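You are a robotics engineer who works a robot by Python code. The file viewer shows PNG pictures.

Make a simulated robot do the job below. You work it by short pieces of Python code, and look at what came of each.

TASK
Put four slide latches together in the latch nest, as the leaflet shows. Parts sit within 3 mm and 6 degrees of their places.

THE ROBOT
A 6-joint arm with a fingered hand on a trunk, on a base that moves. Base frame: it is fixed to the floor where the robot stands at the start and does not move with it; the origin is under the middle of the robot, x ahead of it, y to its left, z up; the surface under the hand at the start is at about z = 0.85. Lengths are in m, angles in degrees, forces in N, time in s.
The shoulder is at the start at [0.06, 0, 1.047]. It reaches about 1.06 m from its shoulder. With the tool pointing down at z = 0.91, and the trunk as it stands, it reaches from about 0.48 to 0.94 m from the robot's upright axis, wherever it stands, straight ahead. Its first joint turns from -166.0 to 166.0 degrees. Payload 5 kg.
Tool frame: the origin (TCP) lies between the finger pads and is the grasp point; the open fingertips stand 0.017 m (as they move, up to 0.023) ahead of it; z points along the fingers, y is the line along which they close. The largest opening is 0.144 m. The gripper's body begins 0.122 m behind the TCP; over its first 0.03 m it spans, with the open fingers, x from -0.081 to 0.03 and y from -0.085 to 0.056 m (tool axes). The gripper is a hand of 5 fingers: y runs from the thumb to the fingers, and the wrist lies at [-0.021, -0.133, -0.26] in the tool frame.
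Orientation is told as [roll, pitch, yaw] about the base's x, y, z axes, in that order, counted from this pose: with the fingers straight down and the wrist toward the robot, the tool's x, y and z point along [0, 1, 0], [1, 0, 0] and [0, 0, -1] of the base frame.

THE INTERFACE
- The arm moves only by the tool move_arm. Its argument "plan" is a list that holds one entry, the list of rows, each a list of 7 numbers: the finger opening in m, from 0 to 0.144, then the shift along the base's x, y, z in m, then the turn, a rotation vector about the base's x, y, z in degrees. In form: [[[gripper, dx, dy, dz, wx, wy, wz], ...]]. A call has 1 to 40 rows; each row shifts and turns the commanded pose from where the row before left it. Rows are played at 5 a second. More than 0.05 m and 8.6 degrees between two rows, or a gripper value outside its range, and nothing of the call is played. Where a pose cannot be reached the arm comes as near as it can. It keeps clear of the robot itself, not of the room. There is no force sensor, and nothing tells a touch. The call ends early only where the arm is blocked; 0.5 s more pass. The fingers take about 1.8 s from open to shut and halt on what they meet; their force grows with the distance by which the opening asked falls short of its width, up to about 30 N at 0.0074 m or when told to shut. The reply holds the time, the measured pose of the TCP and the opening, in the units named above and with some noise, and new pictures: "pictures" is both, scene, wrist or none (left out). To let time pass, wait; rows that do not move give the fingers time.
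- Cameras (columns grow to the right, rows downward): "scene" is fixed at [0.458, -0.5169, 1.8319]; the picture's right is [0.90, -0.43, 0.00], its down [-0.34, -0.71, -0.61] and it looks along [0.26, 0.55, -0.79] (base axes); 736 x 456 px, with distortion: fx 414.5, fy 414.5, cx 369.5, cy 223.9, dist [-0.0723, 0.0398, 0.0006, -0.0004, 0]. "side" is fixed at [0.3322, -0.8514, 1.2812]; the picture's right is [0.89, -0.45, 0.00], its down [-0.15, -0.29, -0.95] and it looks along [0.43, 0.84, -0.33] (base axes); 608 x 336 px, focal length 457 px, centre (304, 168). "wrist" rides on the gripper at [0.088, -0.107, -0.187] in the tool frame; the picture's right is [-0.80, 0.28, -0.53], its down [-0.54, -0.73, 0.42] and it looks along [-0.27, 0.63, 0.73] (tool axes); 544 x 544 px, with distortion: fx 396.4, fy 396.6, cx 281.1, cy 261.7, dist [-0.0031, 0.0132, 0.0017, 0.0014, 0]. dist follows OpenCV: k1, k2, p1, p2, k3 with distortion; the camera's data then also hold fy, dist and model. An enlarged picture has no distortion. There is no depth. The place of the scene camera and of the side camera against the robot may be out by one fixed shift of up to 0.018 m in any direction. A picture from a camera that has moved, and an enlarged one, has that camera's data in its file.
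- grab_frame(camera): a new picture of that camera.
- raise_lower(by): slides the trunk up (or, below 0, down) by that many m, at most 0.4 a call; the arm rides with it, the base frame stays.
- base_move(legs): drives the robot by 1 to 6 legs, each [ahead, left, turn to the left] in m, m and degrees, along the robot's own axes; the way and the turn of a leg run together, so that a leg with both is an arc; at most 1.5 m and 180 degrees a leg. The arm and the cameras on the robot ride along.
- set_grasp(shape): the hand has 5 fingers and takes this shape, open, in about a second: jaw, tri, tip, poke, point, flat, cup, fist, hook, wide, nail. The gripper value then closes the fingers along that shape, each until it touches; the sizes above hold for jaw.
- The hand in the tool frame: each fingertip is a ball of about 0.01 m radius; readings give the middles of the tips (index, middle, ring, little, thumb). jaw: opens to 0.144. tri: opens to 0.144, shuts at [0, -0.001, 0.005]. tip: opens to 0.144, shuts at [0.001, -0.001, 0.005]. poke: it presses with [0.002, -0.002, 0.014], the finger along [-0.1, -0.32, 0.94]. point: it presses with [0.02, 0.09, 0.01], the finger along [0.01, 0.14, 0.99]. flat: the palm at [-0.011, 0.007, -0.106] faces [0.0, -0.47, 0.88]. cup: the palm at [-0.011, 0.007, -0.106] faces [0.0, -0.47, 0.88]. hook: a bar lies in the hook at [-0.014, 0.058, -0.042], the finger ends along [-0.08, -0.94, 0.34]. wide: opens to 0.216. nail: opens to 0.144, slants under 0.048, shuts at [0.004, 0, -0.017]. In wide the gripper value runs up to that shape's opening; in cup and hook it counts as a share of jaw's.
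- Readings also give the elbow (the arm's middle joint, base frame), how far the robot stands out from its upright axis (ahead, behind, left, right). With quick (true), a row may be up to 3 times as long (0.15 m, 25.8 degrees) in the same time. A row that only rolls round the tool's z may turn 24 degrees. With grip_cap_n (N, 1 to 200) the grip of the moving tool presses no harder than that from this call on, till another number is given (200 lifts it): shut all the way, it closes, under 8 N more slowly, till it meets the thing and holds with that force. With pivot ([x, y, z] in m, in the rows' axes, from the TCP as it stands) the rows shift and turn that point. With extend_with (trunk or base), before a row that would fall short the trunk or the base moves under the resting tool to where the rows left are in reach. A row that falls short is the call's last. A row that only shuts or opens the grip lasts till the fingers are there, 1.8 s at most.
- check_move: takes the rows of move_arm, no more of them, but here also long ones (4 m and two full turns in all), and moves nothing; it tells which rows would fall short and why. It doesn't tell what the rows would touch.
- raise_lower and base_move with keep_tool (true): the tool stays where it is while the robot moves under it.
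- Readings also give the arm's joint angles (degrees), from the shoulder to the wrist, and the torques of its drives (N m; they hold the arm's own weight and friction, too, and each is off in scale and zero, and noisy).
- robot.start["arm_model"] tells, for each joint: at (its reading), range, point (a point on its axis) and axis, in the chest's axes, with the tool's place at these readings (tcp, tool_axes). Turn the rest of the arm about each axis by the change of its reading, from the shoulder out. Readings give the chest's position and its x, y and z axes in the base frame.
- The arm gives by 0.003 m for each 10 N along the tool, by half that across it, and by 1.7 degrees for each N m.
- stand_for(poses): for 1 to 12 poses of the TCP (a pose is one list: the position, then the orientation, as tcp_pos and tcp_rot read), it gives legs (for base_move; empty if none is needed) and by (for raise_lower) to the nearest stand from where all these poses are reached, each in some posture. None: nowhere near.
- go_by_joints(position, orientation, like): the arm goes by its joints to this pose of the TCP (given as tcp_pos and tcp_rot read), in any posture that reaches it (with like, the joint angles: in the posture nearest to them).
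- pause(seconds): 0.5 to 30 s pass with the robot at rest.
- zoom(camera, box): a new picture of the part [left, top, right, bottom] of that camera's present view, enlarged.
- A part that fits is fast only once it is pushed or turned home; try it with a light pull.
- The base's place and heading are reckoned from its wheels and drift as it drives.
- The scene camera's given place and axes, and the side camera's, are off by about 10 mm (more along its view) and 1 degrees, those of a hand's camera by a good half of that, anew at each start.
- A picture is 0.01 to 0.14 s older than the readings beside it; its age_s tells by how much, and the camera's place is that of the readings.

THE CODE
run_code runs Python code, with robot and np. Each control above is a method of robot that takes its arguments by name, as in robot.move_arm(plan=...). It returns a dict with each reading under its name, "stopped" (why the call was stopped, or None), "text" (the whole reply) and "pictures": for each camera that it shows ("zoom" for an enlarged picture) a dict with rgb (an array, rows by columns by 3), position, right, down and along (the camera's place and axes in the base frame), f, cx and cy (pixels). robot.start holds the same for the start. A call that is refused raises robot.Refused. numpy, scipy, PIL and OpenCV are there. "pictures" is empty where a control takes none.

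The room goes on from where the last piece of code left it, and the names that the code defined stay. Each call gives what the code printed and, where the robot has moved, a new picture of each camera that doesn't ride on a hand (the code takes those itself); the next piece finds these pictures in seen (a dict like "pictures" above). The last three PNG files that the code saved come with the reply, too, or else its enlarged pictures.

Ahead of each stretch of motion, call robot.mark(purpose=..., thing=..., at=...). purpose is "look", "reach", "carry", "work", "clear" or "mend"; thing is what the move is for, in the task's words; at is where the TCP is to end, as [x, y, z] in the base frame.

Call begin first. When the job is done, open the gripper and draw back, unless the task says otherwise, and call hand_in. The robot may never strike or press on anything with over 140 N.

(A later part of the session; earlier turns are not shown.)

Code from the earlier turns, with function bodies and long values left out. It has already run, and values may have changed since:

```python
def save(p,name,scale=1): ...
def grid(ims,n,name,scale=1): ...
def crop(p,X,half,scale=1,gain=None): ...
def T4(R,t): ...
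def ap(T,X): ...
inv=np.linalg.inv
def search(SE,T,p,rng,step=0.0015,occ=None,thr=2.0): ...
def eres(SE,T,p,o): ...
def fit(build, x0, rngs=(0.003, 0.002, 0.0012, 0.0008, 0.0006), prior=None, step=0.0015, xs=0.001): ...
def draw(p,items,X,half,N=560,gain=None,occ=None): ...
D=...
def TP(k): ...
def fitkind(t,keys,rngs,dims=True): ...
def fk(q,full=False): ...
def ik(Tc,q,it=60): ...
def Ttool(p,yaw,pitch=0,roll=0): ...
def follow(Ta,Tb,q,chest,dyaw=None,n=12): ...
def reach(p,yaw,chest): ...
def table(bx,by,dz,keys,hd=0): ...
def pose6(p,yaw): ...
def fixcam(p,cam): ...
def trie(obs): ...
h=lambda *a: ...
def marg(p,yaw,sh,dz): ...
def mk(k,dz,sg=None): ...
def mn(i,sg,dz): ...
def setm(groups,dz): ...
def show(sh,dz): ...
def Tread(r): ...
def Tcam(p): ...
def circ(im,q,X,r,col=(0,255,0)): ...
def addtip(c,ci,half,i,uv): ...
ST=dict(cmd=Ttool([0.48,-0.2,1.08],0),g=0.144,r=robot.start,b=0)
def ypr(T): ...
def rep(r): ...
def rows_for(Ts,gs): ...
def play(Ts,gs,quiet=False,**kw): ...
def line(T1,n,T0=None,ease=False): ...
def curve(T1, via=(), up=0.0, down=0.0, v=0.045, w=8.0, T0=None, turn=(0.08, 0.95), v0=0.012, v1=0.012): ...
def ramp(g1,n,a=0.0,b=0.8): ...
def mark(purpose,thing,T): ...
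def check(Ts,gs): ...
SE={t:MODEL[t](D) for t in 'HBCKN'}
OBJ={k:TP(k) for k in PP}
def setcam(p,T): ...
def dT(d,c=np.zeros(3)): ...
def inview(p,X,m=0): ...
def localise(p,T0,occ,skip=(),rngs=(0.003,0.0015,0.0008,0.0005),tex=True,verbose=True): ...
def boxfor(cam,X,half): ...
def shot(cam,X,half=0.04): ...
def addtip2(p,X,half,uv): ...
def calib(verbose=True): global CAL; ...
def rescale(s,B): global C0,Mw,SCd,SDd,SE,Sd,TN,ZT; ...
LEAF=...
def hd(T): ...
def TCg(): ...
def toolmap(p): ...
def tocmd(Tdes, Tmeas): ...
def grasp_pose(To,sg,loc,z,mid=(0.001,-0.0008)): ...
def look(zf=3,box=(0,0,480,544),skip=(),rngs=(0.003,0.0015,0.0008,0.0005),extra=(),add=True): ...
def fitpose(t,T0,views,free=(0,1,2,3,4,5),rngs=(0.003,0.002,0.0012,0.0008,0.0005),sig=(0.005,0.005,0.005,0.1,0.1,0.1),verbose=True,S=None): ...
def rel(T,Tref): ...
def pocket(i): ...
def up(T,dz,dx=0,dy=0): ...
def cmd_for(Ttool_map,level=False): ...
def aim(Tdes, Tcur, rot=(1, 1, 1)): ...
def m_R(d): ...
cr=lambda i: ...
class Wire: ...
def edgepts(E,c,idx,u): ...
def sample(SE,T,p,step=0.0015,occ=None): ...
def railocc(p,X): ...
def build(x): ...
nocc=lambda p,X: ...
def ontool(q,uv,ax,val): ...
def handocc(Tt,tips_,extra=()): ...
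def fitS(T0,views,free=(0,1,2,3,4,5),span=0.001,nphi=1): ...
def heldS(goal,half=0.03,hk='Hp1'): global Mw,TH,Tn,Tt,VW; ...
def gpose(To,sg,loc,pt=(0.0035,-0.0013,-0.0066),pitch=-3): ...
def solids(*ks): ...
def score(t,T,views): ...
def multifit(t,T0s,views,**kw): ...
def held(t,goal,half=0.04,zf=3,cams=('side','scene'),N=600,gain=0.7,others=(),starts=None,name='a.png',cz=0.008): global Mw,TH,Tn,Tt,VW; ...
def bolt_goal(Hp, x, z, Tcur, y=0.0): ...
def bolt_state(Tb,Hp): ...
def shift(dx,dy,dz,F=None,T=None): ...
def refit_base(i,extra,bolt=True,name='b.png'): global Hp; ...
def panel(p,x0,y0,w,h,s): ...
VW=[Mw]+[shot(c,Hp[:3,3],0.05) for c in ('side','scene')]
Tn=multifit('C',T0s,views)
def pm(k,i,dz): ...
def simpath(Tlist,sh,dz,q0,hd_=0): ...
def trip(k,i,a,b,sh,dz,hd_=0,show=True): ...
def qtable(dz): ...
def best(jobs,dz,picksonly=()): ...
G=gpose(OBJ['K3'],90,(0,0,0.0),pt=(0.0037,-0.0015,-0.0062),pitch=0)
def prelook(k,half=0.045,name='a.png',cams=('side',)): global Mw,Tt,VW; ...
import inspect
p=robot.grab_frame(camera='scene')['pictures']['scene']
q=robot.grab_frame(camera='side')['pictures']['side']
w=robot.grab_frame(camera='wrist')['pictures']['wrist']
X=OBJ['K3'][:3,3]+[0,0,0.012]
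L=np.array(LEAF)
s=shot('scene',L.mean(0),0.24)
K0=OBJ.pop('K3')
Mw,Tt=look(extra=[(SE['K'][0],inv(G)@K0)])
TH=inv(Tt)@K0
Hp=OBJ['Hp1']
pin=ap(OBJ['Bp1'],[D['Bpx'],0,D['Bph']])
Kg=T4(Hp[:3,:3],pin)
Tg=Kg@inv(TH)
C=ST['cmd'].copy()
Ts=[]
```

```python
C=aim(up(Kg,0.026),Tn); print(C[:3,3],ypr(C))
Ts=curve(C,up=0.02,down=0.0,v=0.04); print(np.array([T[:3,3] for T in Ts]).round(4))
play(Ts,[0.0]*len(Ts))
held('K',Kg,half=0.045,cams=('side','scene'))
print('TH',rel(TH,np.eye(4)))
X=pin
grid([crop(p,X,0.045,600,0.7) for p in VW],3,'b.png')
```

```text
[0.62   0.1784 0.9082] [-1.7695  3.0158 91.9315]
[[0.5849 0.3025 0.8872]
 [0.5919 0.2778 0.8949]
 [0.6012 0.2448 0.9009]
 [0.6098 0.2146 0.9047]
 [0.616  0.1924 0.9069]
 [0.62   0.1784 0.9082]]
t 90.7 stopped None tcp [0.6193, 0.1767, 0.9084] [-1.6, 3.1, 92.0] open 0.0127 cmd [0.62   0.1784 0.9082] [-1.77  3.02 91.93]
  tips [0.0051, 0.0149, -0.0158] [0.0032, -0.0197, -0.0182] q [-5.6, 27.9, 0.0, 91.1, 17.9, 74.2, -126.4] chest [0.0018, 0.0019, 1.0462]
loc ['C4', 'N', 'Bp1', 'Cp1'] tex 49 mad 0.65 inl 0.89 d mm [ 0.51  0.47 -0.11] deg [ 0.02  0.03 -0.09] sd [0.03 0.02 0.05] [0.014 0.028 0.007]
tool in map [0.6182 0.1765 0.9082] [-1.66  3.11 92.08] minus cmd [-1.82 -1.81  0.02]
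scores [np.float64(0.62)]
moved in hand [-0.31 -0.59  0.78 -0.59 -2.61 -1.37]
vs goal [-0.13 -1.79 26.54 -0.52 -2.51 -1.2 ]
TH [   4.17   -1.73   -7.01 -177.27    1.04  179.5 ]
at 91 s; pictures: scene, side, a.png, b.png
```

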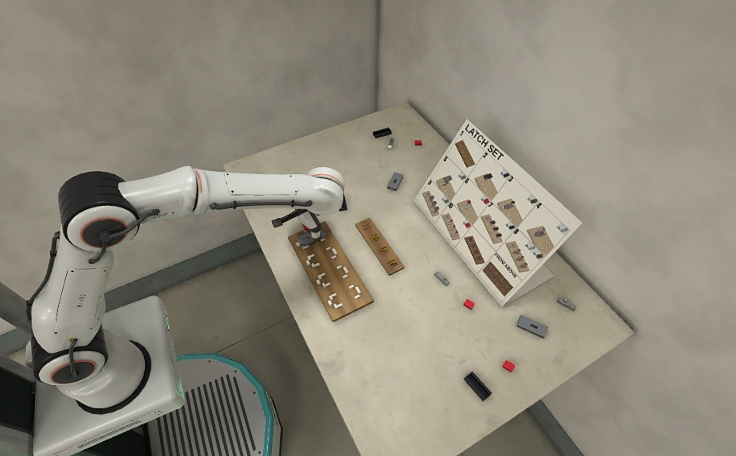

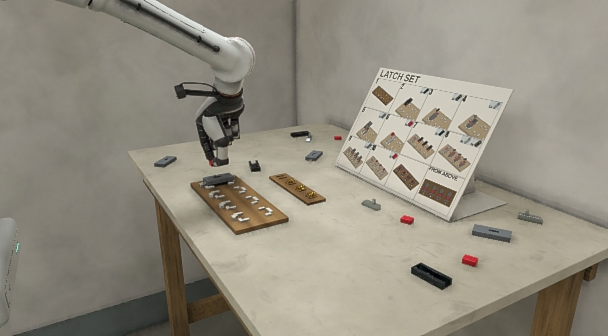

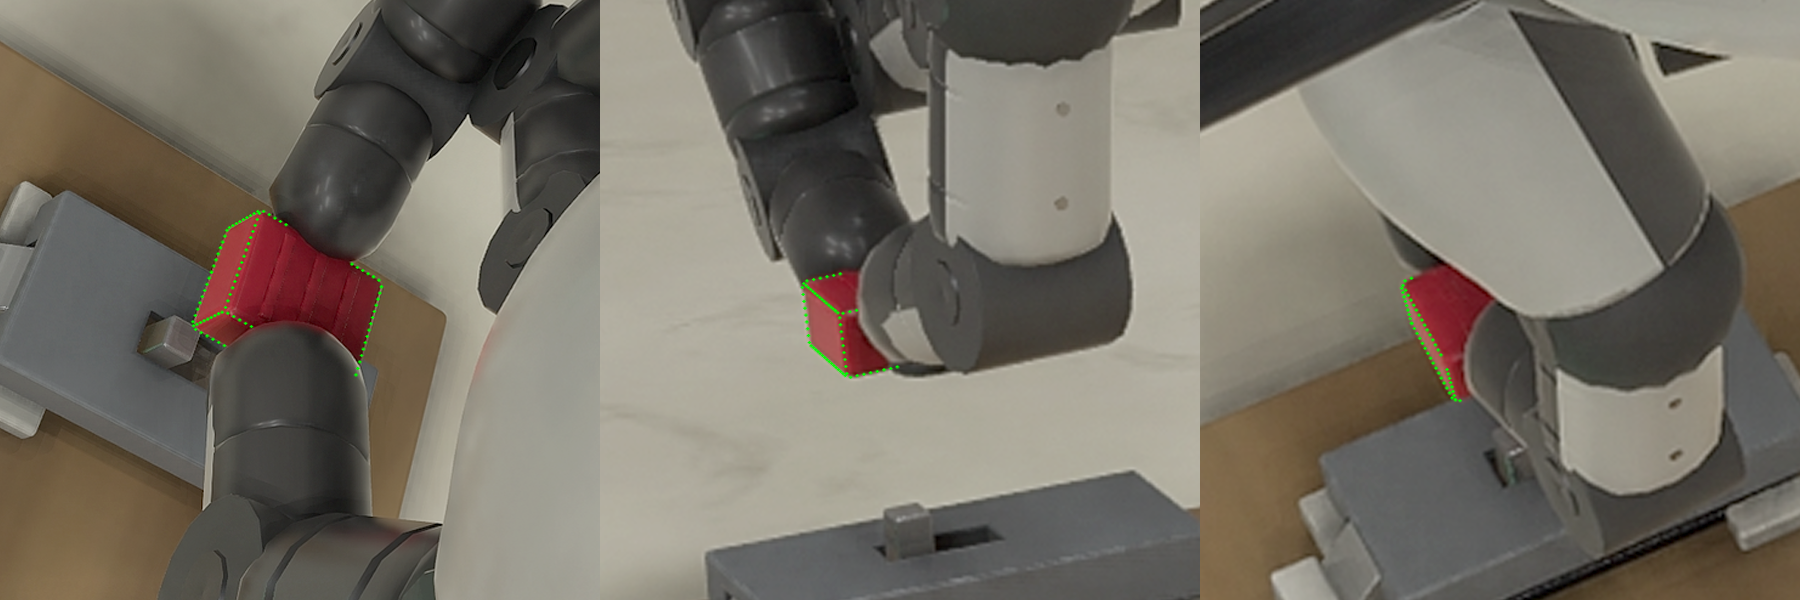

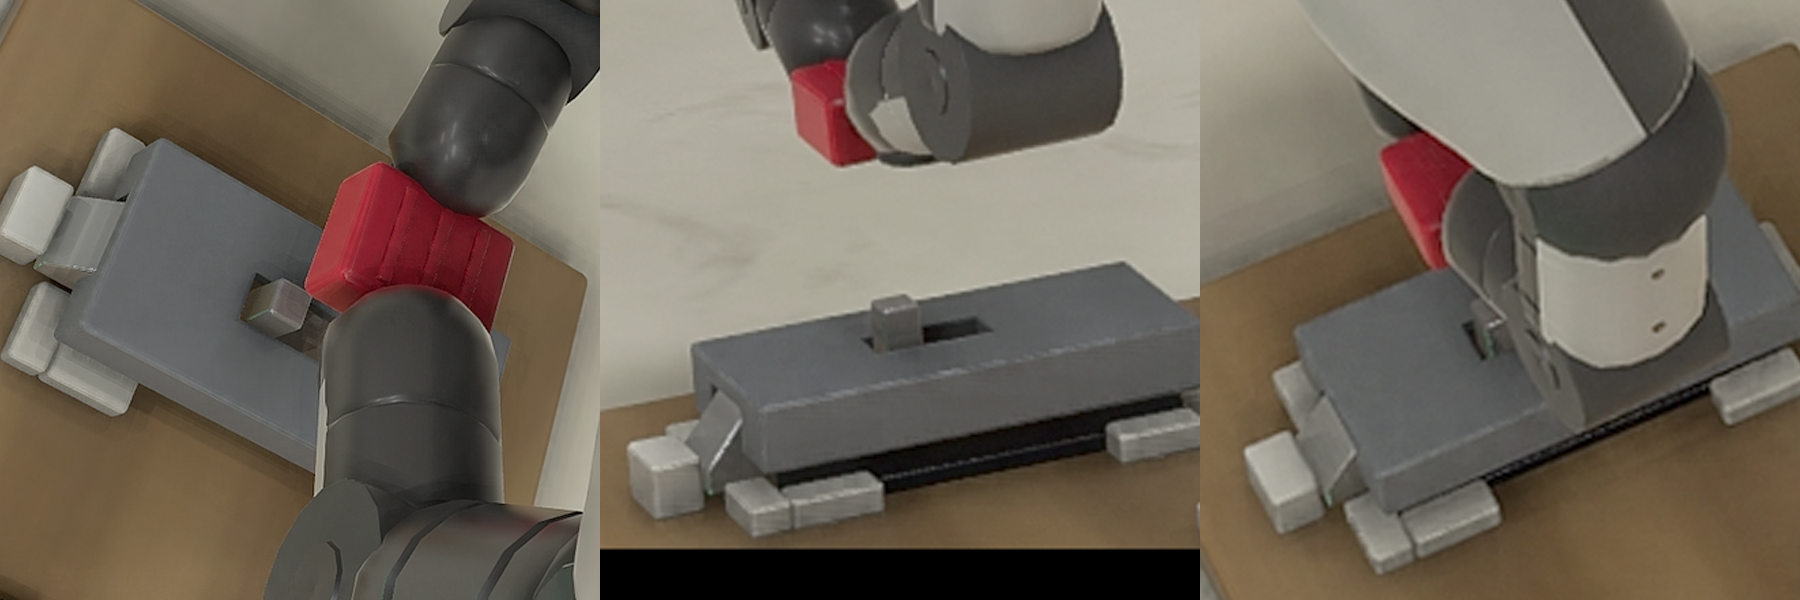

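```python
def refit_pin(i,name='b.png'):
    global Hp,Kg
    hk,bk,ck=f'Hp{i}',f'Bp{i}',f'Cp{i}'; Hp=OBJ[hk]
    ex=[(SE['K'][0],Tn),(SE['N'][0],OBJ['N'])]
    occ=handocc(Tt,ST['r']['fingertips'],ex+[(SE['B'][0],OBJ[bk])])
    Cn=fitpose('C',OBJ[ck],[(p,occ) for p in VW],free=(0,1,2,5),rngs=(0.0015,0.001,0.0007,0.0005),sig=(0.001,0.001,0.001,0.1,0.1,0.01)); print('cover',rel(Cn,pocket(i))); OBJ[ck]=Cn
    occ2=handocc(Tt,ST['r']['fingertips'],ex+[(SE['H'][0],Hp),(SE['C'][0],Cn)])
    B0=OBJ[bk]; Bn=multifit('B',[B0@dT([dx,dy,0,0,0,0]) for dx in (-0.002,-0.001,0,0.001) for dy in (-0.0005,0.0005)],[(p,occ2) for p in VW],free=(0,1,5),rngs=(0.0008,0.0005,0.0004),sig=(0.002,0.001,0.001,0.1,0.1,0.01)); print('bolt',rel(Bn,pocket(i))); OBJ[bk]=Bn
    pin=ap(Bn,[D['Bpx'],0,D['Bph']]); Kg=T4(Bn[:3,:3],pin); print('pin',(ap(inv(pocket(i)),pin)*1000).round(2),'knob vs pin',rel(Tn,Kg))
    grid([draw(p,[(SE['B'],Bn)],ap(Bn,[-0.006,0,0.012]),0.028,600,0.6,occ2) for p in VW],len(VW),name)
refit_pin(1)
```

```text
fit C 590 0.85 0.92 sd [0.03 0.04 0.04 0.04]
cover [-0.3   0.12  8.37  0.12 -0.17  0.26]
scores [np.float64(0.54), np.float64(0.53), np.float64(0.53), np.float64(0.53), np.float64(0.49), np.float64(0.49), np.float64(0.19), np.float64(0.19)]
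bolt [-16.65  -0.16   2.86   0.     0.     0.41]
pin [-8.12 -0.1  25.35] knob vs pin [ 0.85 -0.86 26.54 -0.4  -2.67 -1.38]
at 91 s; pictures: b.png
```

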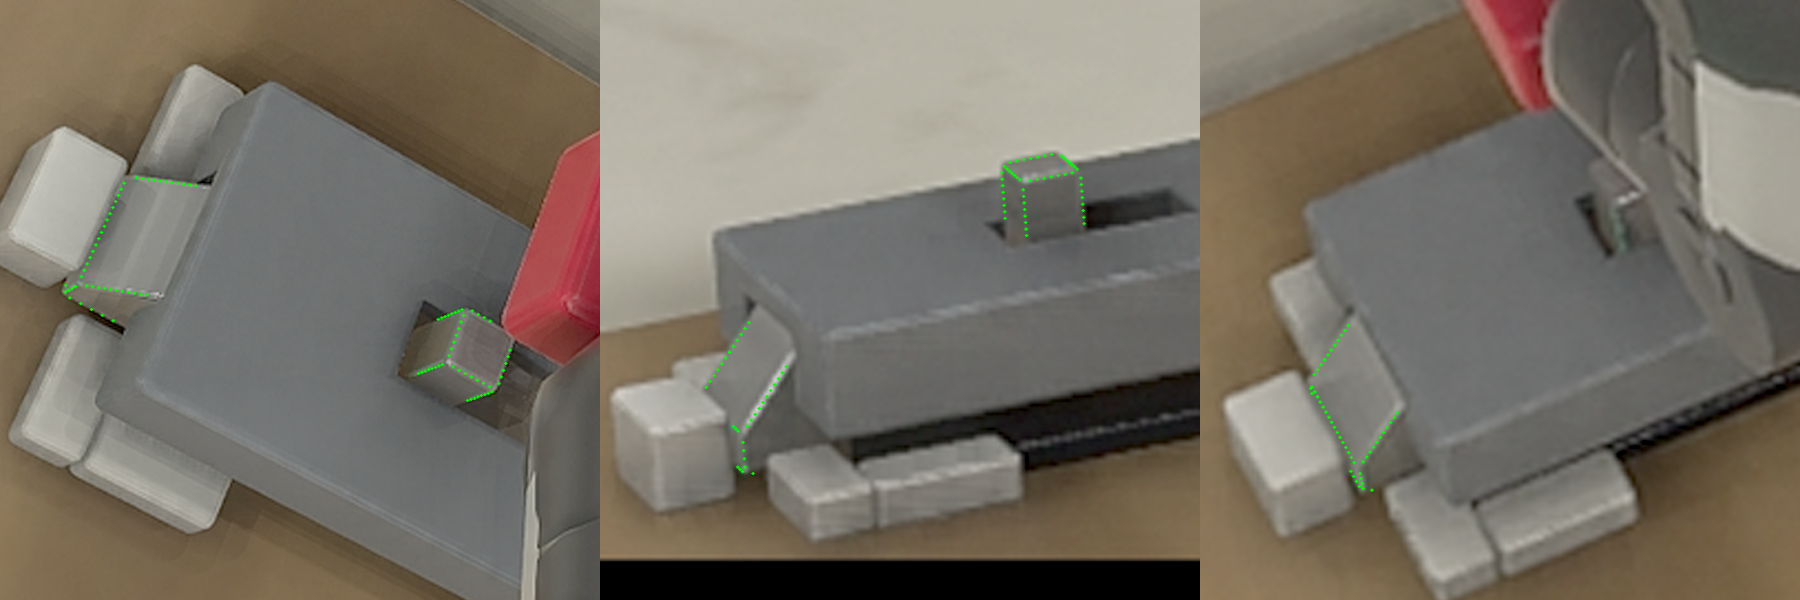

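```python
C=aim(up(Kg,0.002),Tn,rot=(1,0.8,1)); print(C[:3,3],ypr(C))
play(line(C,4,ease=True),[0.0]*4)
held('K',Kg,half=0.03,cams=('side','scene'),others=('Cp1','Bp1'))
print('TH',rel(TH,np.eye(4)))
```

```text
[0.6188 0.1793 0.8835] [ 0.3781  2.6394 93.4292]
t 91.9 stopped None tcp [0.619, 0.1772, 0.8832] [0.1, 2.3, 93.3] open 0.0127 cmd [0.6188 0.1793 0.8835] [ 0.38  2.64 93.43]
  tips [0.0051, 0.0149, -0.0158] [0.0032, -0.0197, -0.0182] q [-5.5, 31.2, 0.0, 90.0, 18.2, 75.0, -128.3] chest [0.0018, 0.0018, 1.0462]
loc ['C4', 'N', 'Hp1', 'Bp1', 'Cp1'] tex 23 mad 0.71 inl 0.89 d mm [ 0.45  0.54 -0.54] deg [-0.03  0.09  0.08] sd [0.03 0.02 0.05] [0.015 0.036 0.007]
tool in map [0.6173 0.1779 0.8834] [ 0.14  2.57 93.47] minus cmd [-1.5  -1.38 -0.15]
scores [np.float64(0.63)]
moved in hand [ 0.02 -0.01  0.14  0.86 -0.17 -0.17]
vs goal [ 0.32  0.38  1.94  1.02 -1.05 -0.28]
TH [   4.16   -1.75   -7.15 -176.41    1.2   179.68]
at 92 s; pictures: scene, side, a.png
```

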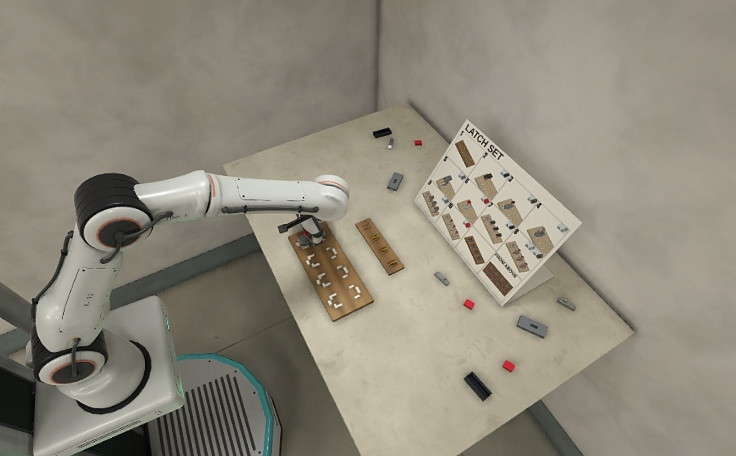

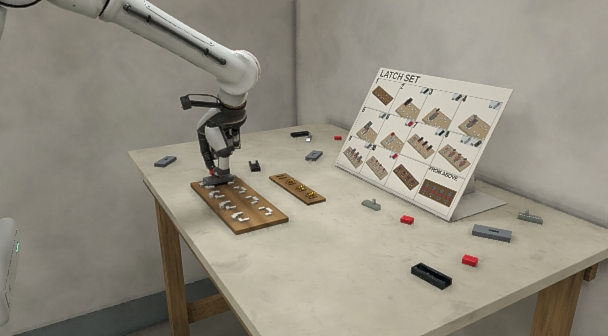

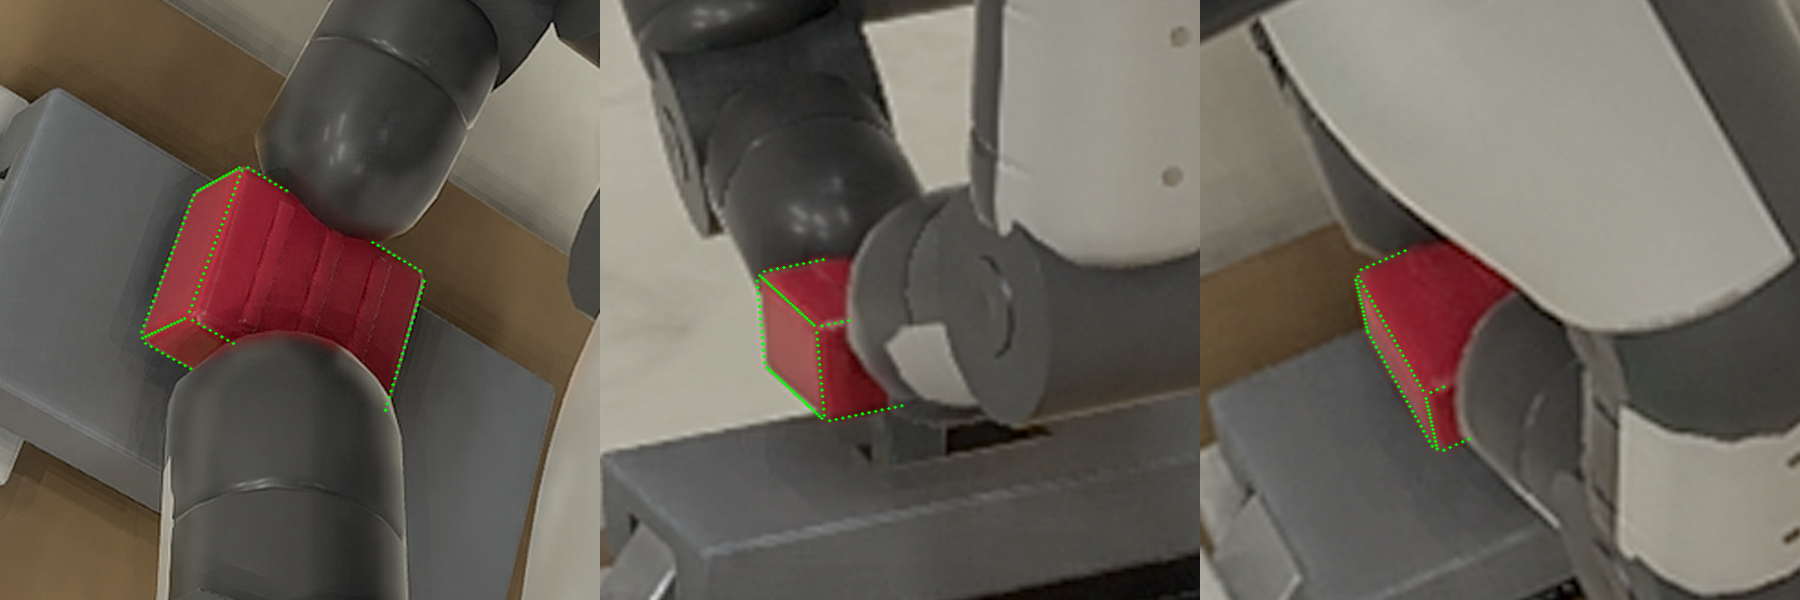

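```python
C=shift(-0.3,-0.35,-5.0)
mark('work','knob',C)
q0=np.array(ST['r'].get('torques',ST['r'].get('joint_torques',0))); print([k for k in ST['r'].keys()])
play([shift(-0.3,-0.35,-1.5),shift(-0.3,-0.35,-3.3),C],[0.0]*3)
held('K',Kg,half=0.03,cams=('side','scene'),others=('Cp1','Bp1'),starts=[[0,0,0.001,0,0,0],[0,0,0.002,0,0,0]])
print('TH',rel(TH,np.eye(4)))
```

```text
['stopped', 'text', 'time_s', 'tcp_pos', 'tcp_rot', 'opening', 'shape', 'fingertips', 'joint angles', 'joint torques', 'elbow', "joints allow a turn about the tool's z of", 'trunk travel left (down, up)', 'robot x, y, heading', 'stands out', 'chest position', 'chest axes', 'pictures']
t 92.9 stopped None tcp [0.6186, 0.1751, 0.8778] [0.1, 2.3, 93.3] open 0.0127 cmd [0.6186 0.1789 0.8785] [ 0.38  2.64 93.43]
  tips [0.0051, 0.0149, -0.0158] [0.0032, -0.0197, -0.0182] q [-5.4, 31.7, 0.0, 90.1, 18.6, 74.4, -128.6] chest [0.0018, 0.0019, 1.0461]
loc ['C4', 'N', 'Hp1', 'Bp1', 'Cp1'] tex 23 mad 0.70 inl 0.88 d mm [-0.03  0.37 -0.58] deg [-0.02  0.02 -0.03] sd [0.02 0.02 0.05] [0.015 0.034 0.007]
tool in map [0.6175 0.1775 0.8775] [ 0.15  2.53 93.45] minus cmd [-1.08 -1.38 -0.99]
scores [np.float64(0.62), np.float64(0.62), np.float64(0.61)]
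moved in hand [ 0.11  0.12  0.14 -0.15 -1.19  0.09]
vs goal [ 0.57  0.13 -3.75  0.91 -2.22 -0.23]
TH [   4.05   -1.64   -7.3  -176.56    2.39  179.66]
at 93 s; pictures: scene, side, a.png
```

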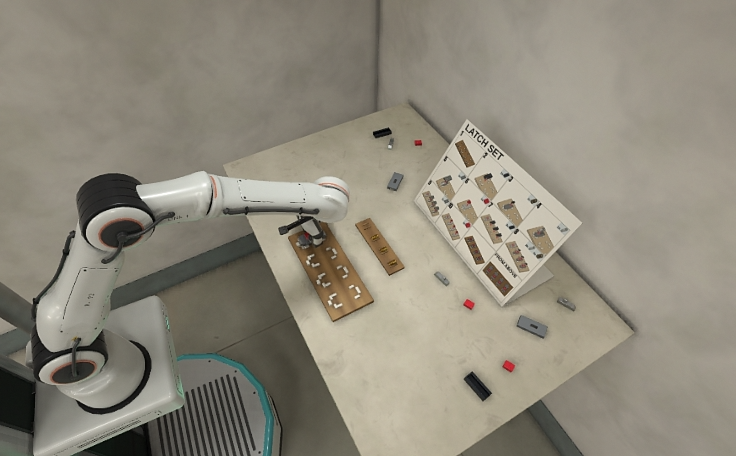

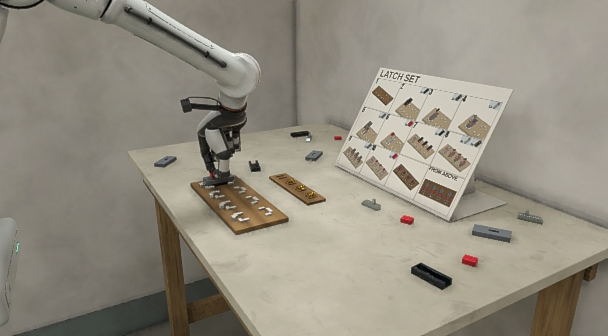

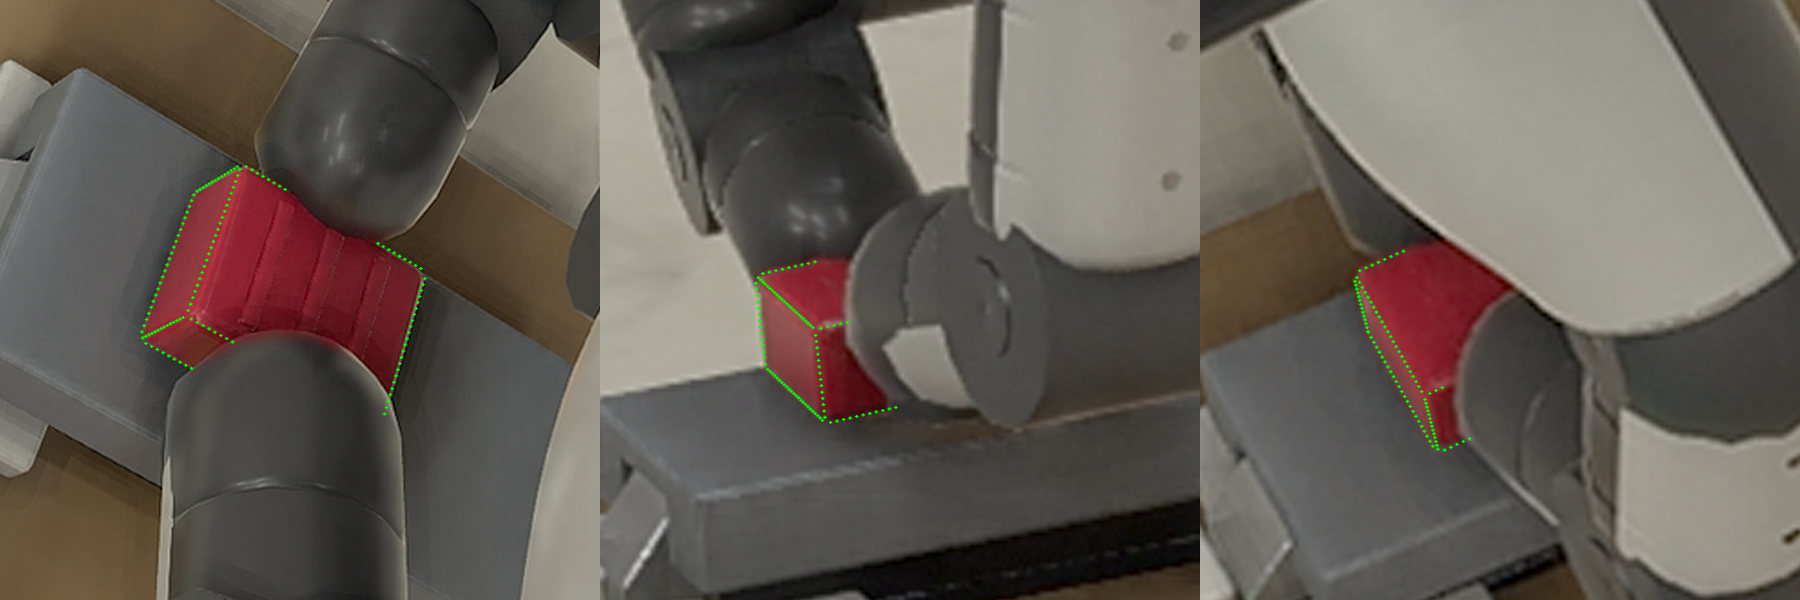

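```python
tq0=np.array(ST['r']['joint torques']); z0=Tt[2,3]
play([shift(-0.15,0,-1.2),shift(-0.3,0,-2.4)],[0.0]*2)
tq1=np.array(ST['r']['joint torques']); print(tq0,tq1,tq1-tq0)
held('K',Kg,half=0.03,cams=('side','scene'),others=('Cp1','Bp1'),starts=[[0,0,0.001,0,0,0],[0,0,0.002,0,0,0]])
print('TH',rel(TH,np.eye(4)),'tool went',(Tt[2,3]-z0)*1000)
```

```text
t 94.2 stopped None tcp [0.6187, 0.1768, 0.8766] [0.1, 2.3, 93.3] open 0.0126 cmd [0.6183 0.1789 0.8761] [ 0.38  2.64 93.43]
  tips [0.004, 0.0151, -0.016] [0.0032, -0.0197, -0.0182] q [-5.4, 31.7, 0.0, 90.3, 18.8, 74.2, -128.6] chest [0.0017, 0.0018, 1.0462]
[  0.44 -28.48  -1.14 -13.61   1.93   1.48  -0.05] [ -0.11 -27.34  -1.17 -12.24   1.8    1.14  -0.12] [-0.55  1.14 -0.03  1.37 -0.13 -0.34 -0.07]
loc ['C4', 'N', 'Hp1', 'Bp1', 'Cp1'] tex 35 mad 0.75 inl 0.87 d mm [-1.16  0.21  0.14] deg [-0.02  0.04 -0.01] sd [0.02 0.02 0.05] [0.013 0.032 0.007]
tool in map [0.6171 0.1777 0.8761] [ 0.16  2.54 93.44] minus cmd [-1.14 -1.26  0.05]
scores [np.float64(0.62), np.float64(0.62), np.float64(0.62)]
moved in hand [ 0.27  0.05  0.19 -0.88 -0.13  0.79]
vs goal [ 0.49  0.31 -4.91 -0.   -2.36  0.56]
TH [   3.78   -1.6    -7.51 -177.47    2.57  178.87] tool went -1.368646061377432
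at 94 s; pictures: scene, side, a.png
```

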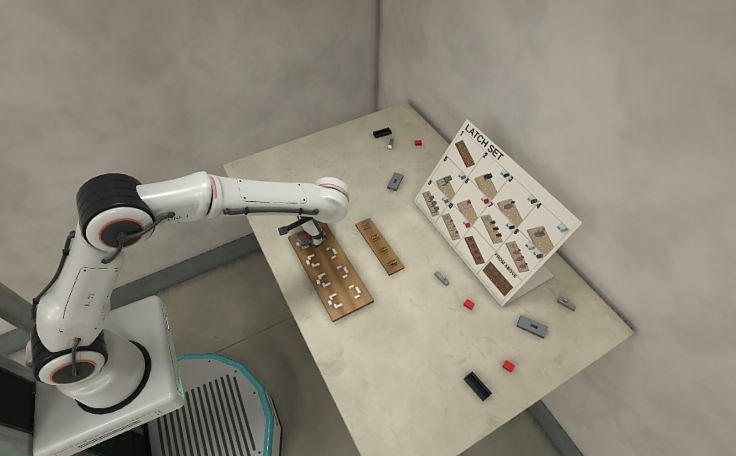

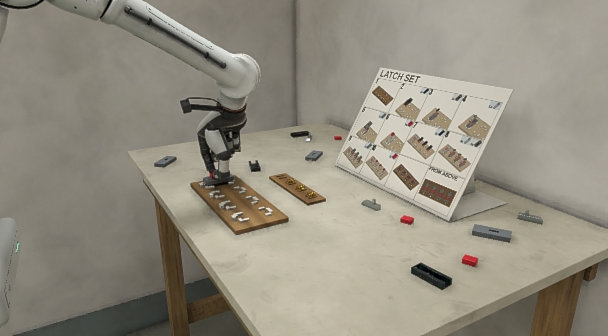

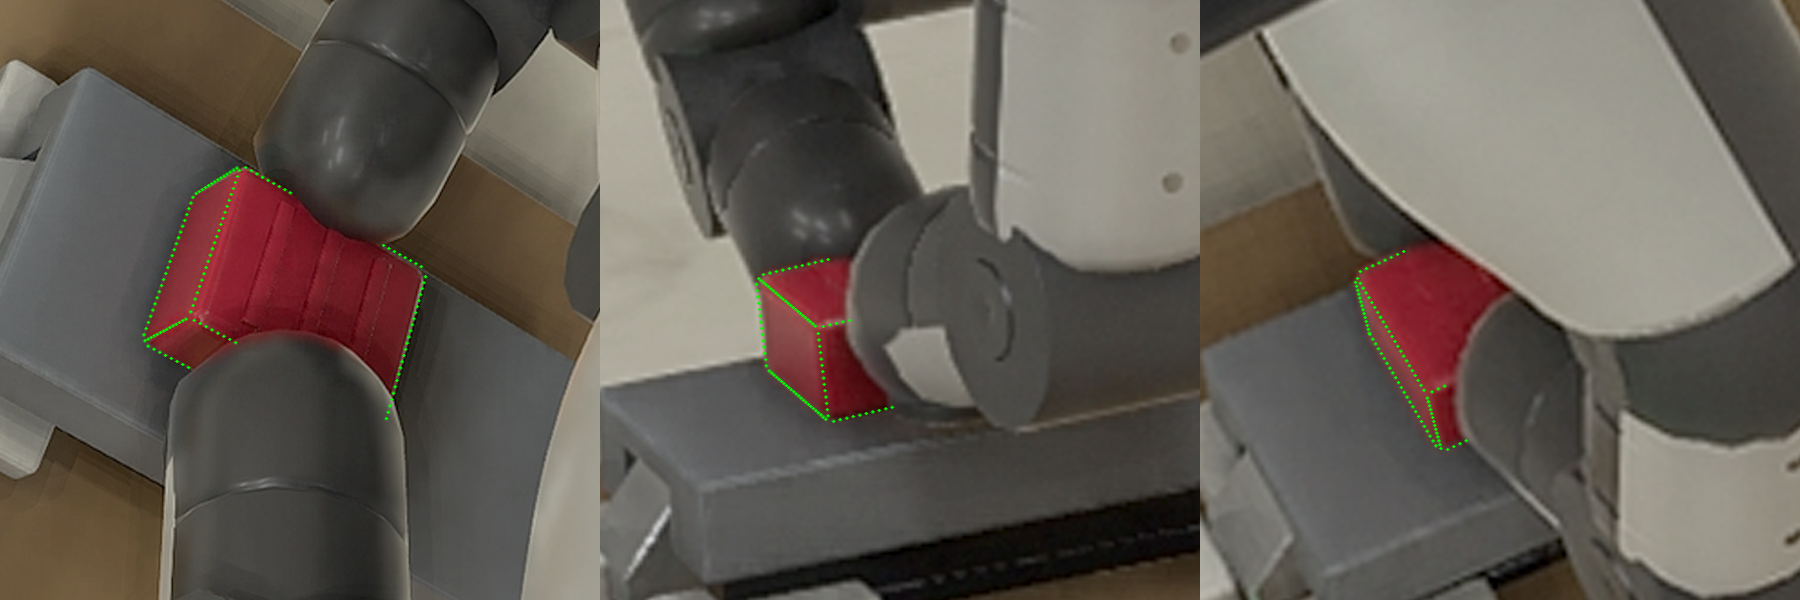

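```python
z0=Tt[2,3]
play([shift(-0.1,0,-1.0),shift(-0.2,0,-2.0)],[0.0]*2)
tq2=np.array(ST['r']['joint torques']); print(tq2-tq0)
held('K',Kg,half=0.03,cams=('side','scene'),others=('Cp1','Bp1'),starts=[[0,0,0.001,0,0,0],[0,0,0.002,0,0,0]])
print('TH',rel(TH,np.eye(4)),'tool went',(Tt[2,3]-z0)*1000)
```

```text
t 94.8 stopped None tcp [0.6187, 0.1771, 0.8761] [0.0, 2.3, 93.3] open 0.0128 cmd [0.6181 0.1789 0.8741] [ 0.38  2.64 93.43]
  tips [0.004, 0.0151, -0.016] [0.0028, -0.0196, -0.0191] q [-5.4, 31.8, 0.0, 90.4, 18.9, 74.0, -128.7] chest [0.0016, 0.0017, 1.0463]
[-0.26  3.68 -0.03  2.17 -0.48 -0.44 -0.12]
loc ['C4', 'N', 'Hp1', 'Bp1', 'Cp1'] tex 32 mad 0.75 inl 0.87 d mm [0.52 1.78 0.54] deg [-0.06  0.08 -0.08] sd [0.02 0.02 0.05] [0.014 0.035 0.007]
tool in map [0.6171 0.1781 0.8756] [ 0.12  2.46 93.41] minus cmd [-1.02 -0.81  1.52]
scores [np.float64(0.63), np.float64(0.62), np.float64(0.62)]
moved in hand [-0.06 -0.27  0.53  0.11  0.37 -0.09]
vs goal [ 0.36  0.47 -4.92  0.19 -2.03  0.44]
TH [   3.86   -1.89   -8.03 -177.36    2.2   178.94] tool went -0.5273524843544264
at 95 s; pictures: scene, side, a.png
```

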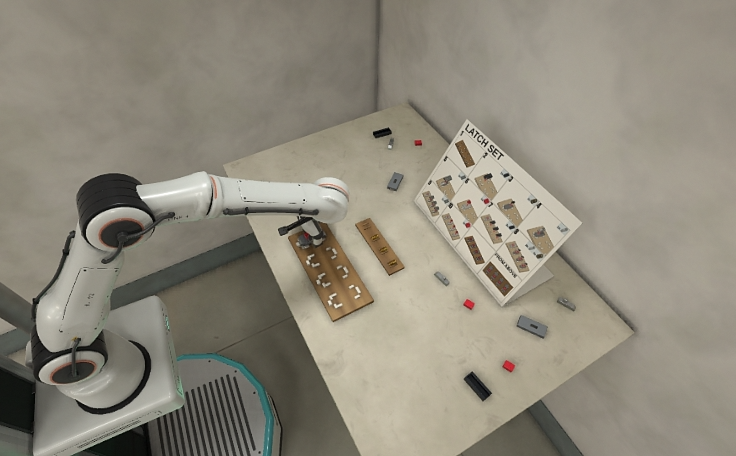

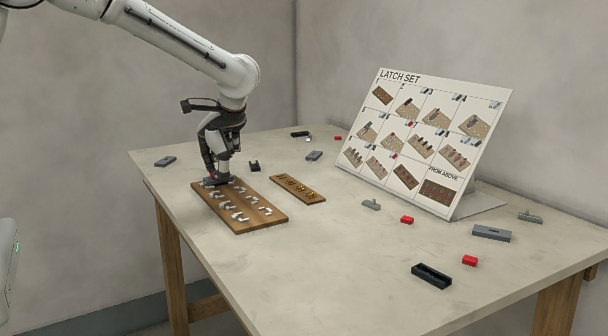

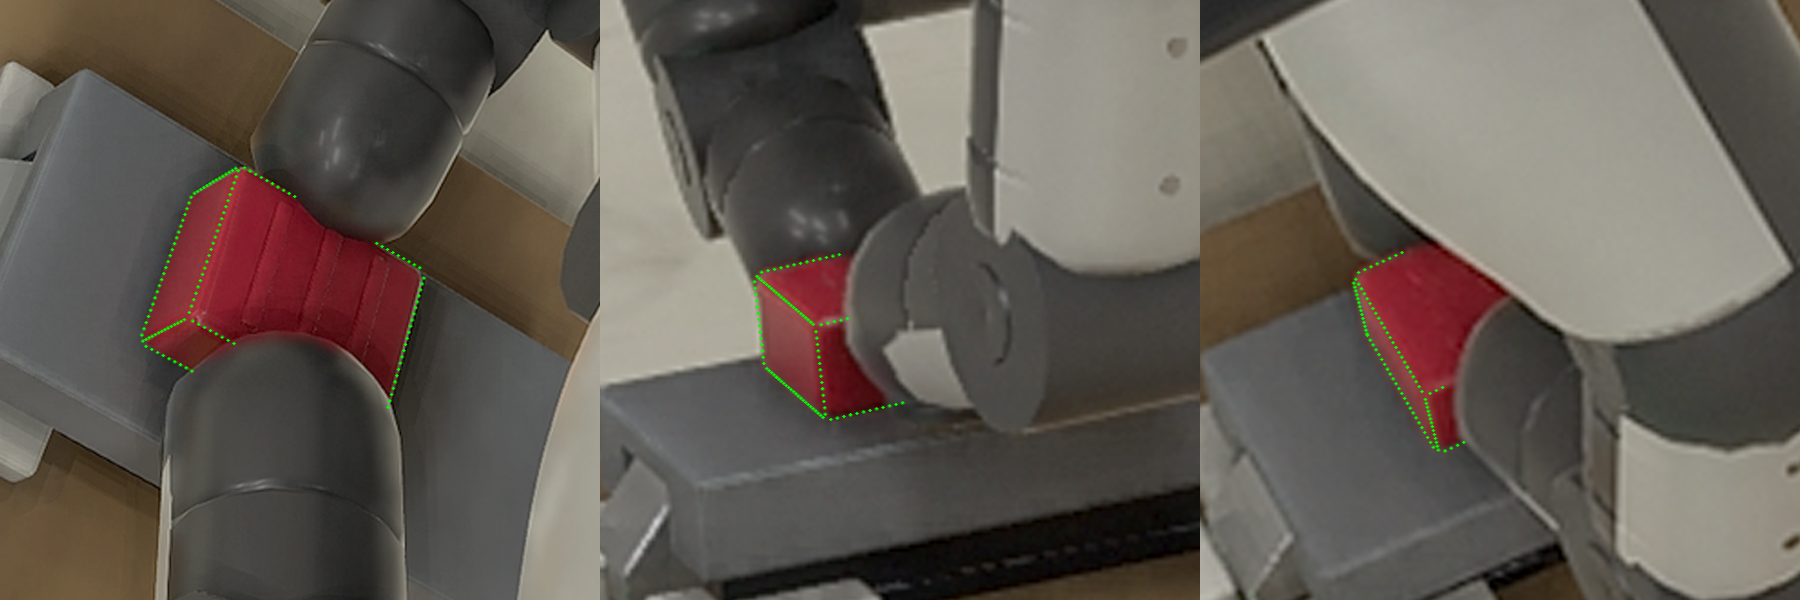

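```python
z0=Tt[2,3]
play([shift(0,0,2.2),shift(0,0,4.4)],[0.0]*2)
tq3=np.array(ST['r']['joint torques']); print(tq3-tq0)
Cb,Bb,Hb=OBJ.pop('Cp1'),OBJ.pop('Bp1'),OBJ.pop('Hp1')
held('K',Kg,half=0.03,cams=('side','scene'),starts=[[0,0,-0.001,0,0,0],[0,0,-0.002,0,0,0]])
OBJ['Cp1'],OBJ['Bp1'],OBJ['Hp1']=Cb,Bb,Hb
print('TH',rel(TH,np.eye(4)),'tool went',(Tt[2,3]-z0)*1000)
VW=[Mw]+[shot(c,Cb[:3,3],0.055) for c in ('side','scene')]
ex=[(SE['K'][0],Tn),(SE['N'][0],OBJ['N'])]
occ=handocc(Tt,ST['r']['fingertips'],ex+[(SE['B'][0],Bb)])
Cn=multifit('C',[Cb,up(Cb,0.001),up(Cb,0.002)],[(p,occ) for p in VW]); print('cover',rel(Cn,Cb))
occ2=handocc(Tt,ST['r']['fingertips'],ex+[(SE['H'][0],Hp),(SE['C'][0],Cn)])
Bn=multifit('B',[Bb,up(Bb,0.001),up(Bb,0.002)],[(p,occ2) for p in VW],free=(0,1,2),rngs=(0.0008,0.0005,0.0004)); print('bolt',rel(Bn,Bb))
grid([draw(p,[(SE['C'],Cb),(SE['B'],Bb)],ap(Cb,[-0.006,0,0.004]),0.045,900,0.6,occ2) for p in VW[:2]],2,'b.png')
```

```text
t 95.4 stopped None tcp [0.6174, 0.1772, 0.8771] [0.1, 2.3, 93.3] open 0.012 cmd [0.6181 0.1789 0.8785] [ 0.38  2.64 93.43]
  tips [0.004, 0.0151, -0.016] [0.0033, -0.0202, -0.0182] q [-5.5, 31.6, 0.0, 90.4, 18.7, 74.2, -128.6] chest [0.0018, 0.0019, 1.0461]
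[-0.31 -0.22 -0.03  0.51  0.1  -0.15  0.  ]
loc ['C4', 'N'] tex 32 mad 0.73 inl 0.88 d mm [ 0.77  0.3  -1.37] deg [-0.08  0.09  0.02] sd [0.03 0.02 0.06] [0.015 0.034 0.007]
tool in map [0.6166 0.1782 0.877 ] [ 0.13  2.53 93.45] minus cmd [-1.47 -0.69 -1.48]
scores [np.float64(0.62), np.float64(0.62), np.float64(0.62)]
moved in hand [ 0.23  0.11 -1.14 -0.37 -0.54  0.09]
vs goal [ 0.17  0.75 -4.65 -0.26 -2.56  0.58]
TH [   3.6    -1.72   -6.9  -177.73    2.75  178.88] tool went 1.3965103962891856
scores [np.float64(0.54), np.float64(0.54), np.float64(0.54)]
cover [-0.04  0.19 -0.04 -0.65  0.13 -0.01]
scores [np.float64(0.49), np.float64(0.49), np.float64(0.49)]
bolt [0.08 0.38 0.36 0.   0.   0.  ]
at 95 s; pictures: scene, side, a.png, b.png
```

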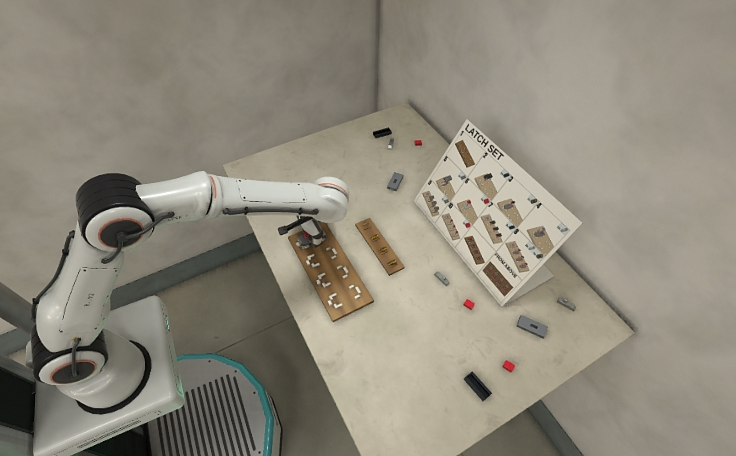

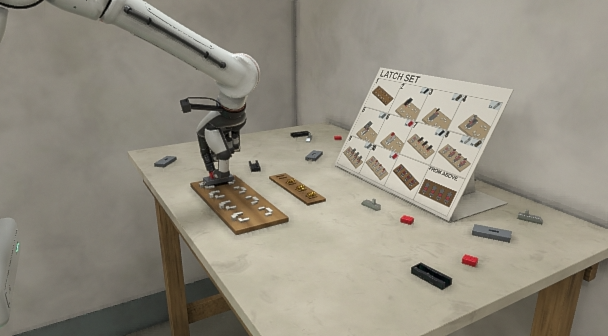

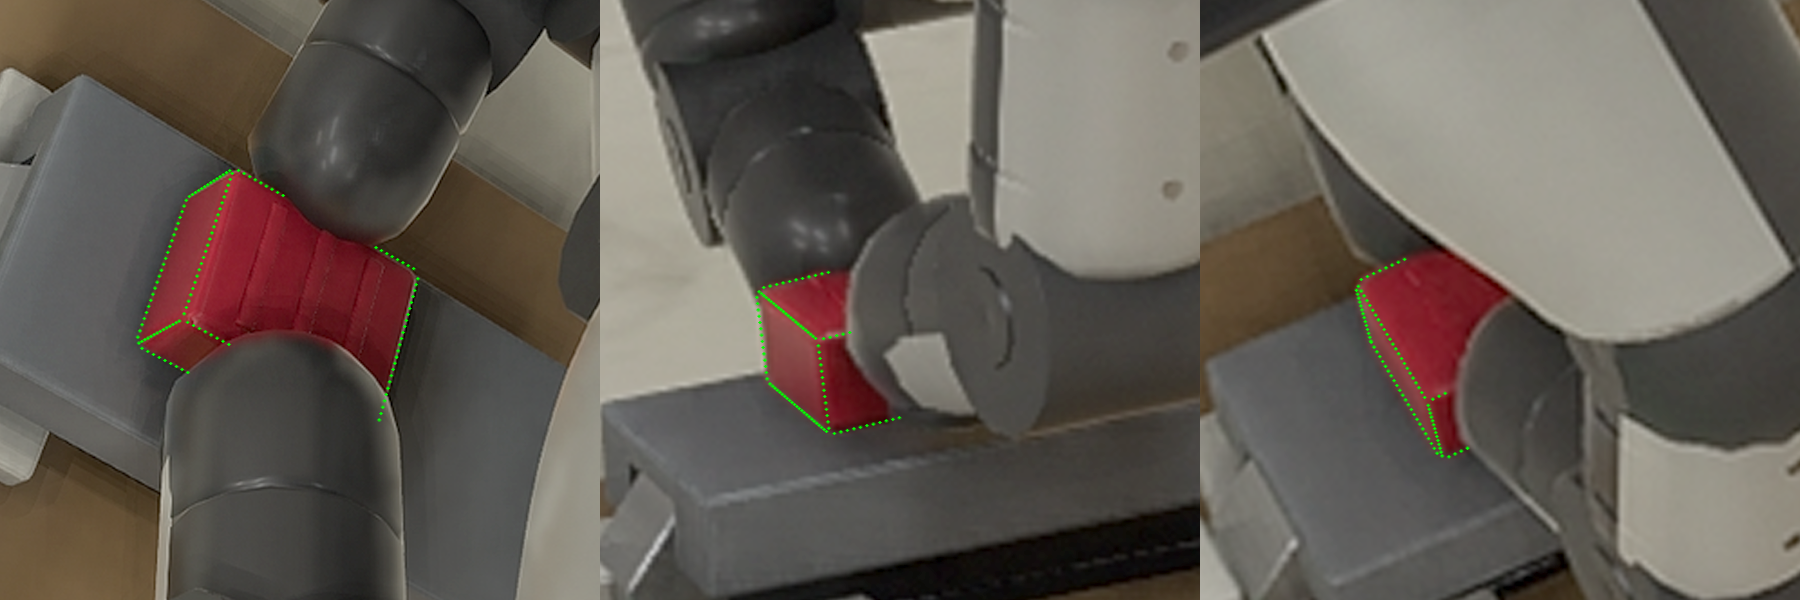

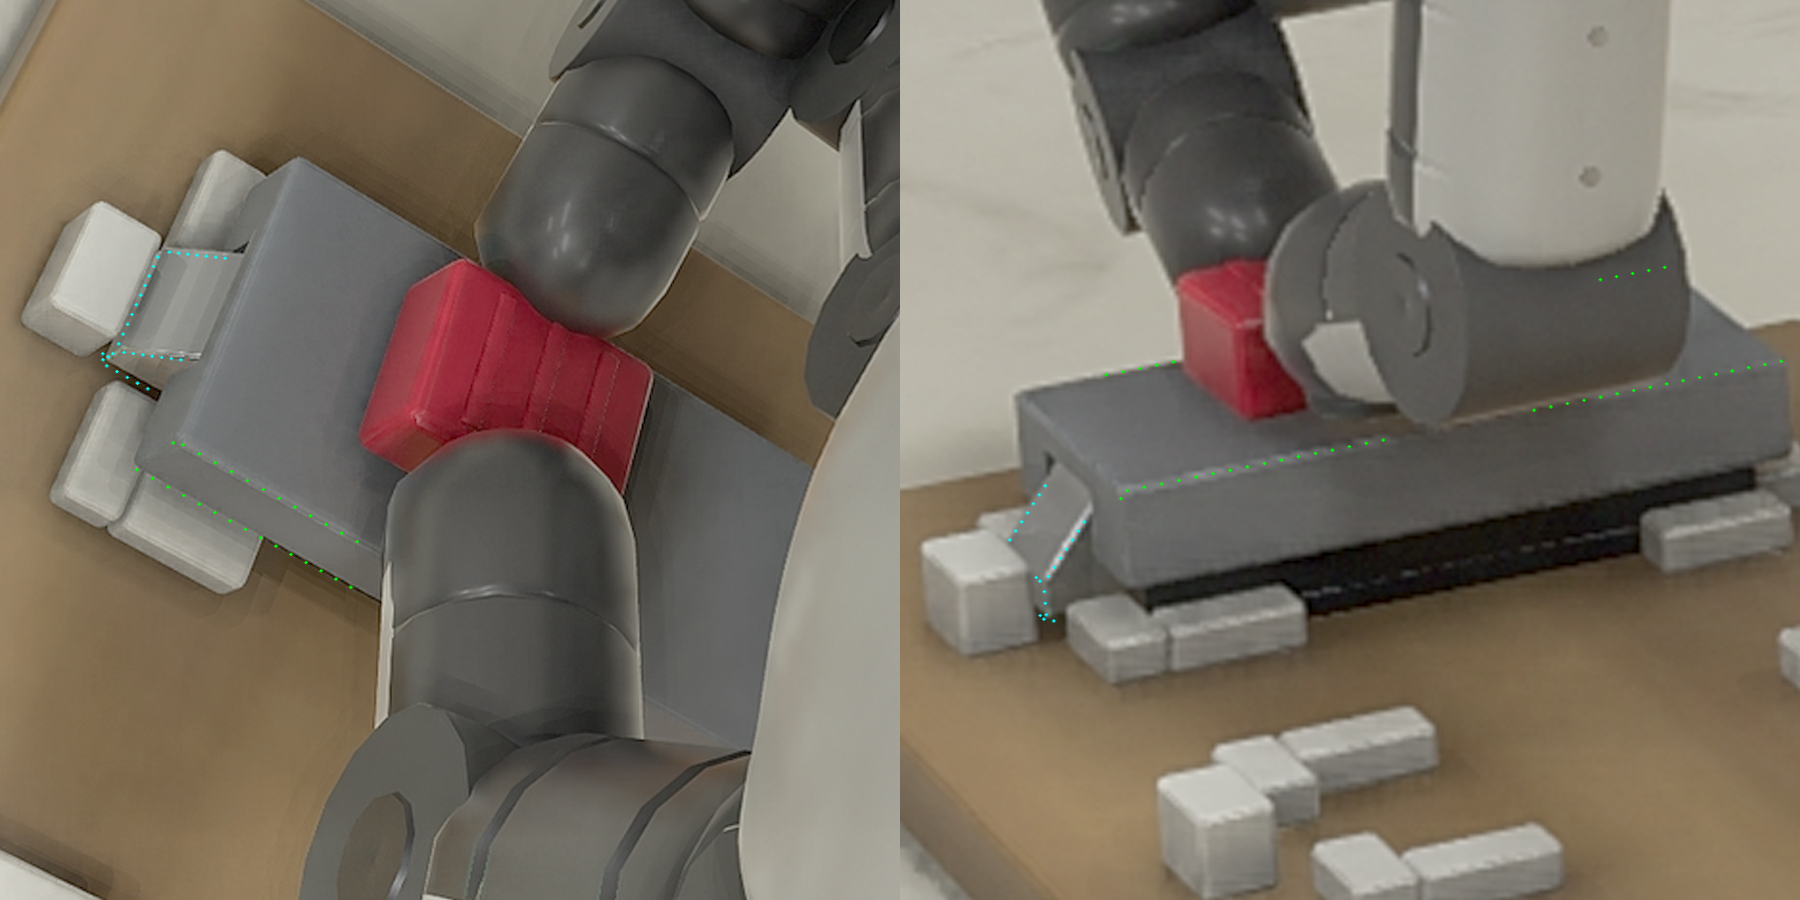

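```python
def pullstate(i):
    global VW
    ck,bk,hk=f'Cp{i}',f'Bp{i}',f'Hp{i}'
    Cb,Bb,Hb=OBJ.pop(ck),OBJ.pop(bk),OBJ.pop(hk)
    held('K',Kg,half=0.03,cams=('side','scene'),starts=[[0,0,-0.001,0,0,0],[0,0,-0.002,0,0,0]])
    OBJ[ck],OBJ[bk],OBJ[hk]=Cb,Bb,Hb
    VW=[Mw]+[shot(c,Cb[:3,3],0.055) for c in ('side','scene')]
    ex=[(SE['K'][0],Tn),(SE['N'][0],OBJ['N'])]
    occ=handocc(Tt,ST['r']['fingertips'],ex+[(SE['B'][0],Bb)])
    Cn=multifit('C',[Cb,up(Cb,0.001),up(Cb,0.002)],[(p,occ) for p in VW]); print('cover',rel(Cn,Cb))
    occ2=handocc(Tt,ST['r']['fingertips'],ex+[(SE['H'][0],Hb),(SE['C'][0],Cn)])
    Bn=multifit('B',[Bb,up(Bb,0.001),up(Bb,0.002)],[(p,occ2) for p in VW],free=(0,1,2),rngs=(0.0008,0.0005,0.0004)); print('bolt',rel(Bn,Bb))
    grid([draw(p,[(SE['C'],Cb),(SE['B'],Bb)],ap(Cb,[-0.006,0,0.004]),0.045,900,0.6,occ2) for p in VW[:2]],2,'b.png')
z0=Tt[2,3]
play([shift(0,0,1.5)],[0.0])
print(np.array(ST['r']['joint torques'])-tq0)
pullstate(1); print('TH',rel(TH,np.eye(4)),'tool went',(Tt[2,3]-z0)*1000)
```

```text
t 96.1 stopped None tcp [0.6171, 0.1779, 0.8792] [0.1, 2.3, 93.3] open 0.0119 cmd [0.6181 0.1789 0.88  ] [ 0.38  2.64 93.43]
  tips [0.0044, 0.0152, -0.0149] [0.0033, -0.0202, -0.0182] q [-5.5, 31.5, 0.0, 90.2, 18.6, 74.4, -128.5] chest [0.0019, 0.0019, 1.0462]
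[-0.17 -0.87  0.01  0.34  0.23 -0.1   0.  ]
loc ['C4', 'N'] tex 27 mad 0.68 inl 0.88 d mm [-0.84 -0.73 -0.44] deg [-0.07  0.04  0.01] sd [0.03 0.02 0.06] [0.016 0.033 0.007]
tool in map [0.6169 0.178  0.8788] [ 0.1   2.55 93.45] minus cmd [-1.15 -0.89 -1.21]
scores [np.float64(0.62), np.float64(0.62), np.float64(0.62)]
moved in hand [ 0.04  0.03 -0.37  0.08  0.35 -0.07]
vs goal [ 0.52  0.55 -3.24 -0.2  -2.25  0.5 ]
scores [np.float64(0.53), np.float64(0.53), np.float64(0.53)]
cover [ 0.03 -0.16  0.82 -1.89  0.   -0.06]
scores [np.float64(0.44), np.float64(0.43), np.float64(0.4)]
bolt [-0.12  0.44  0.6   0.    0.    0.  ]
TH [   3.54   -1.67   -6.53 -177.65    2.39  178.93] tool went 1.7768305759962022
at 96 s; pictures: scene, side, a.png, b.png
```

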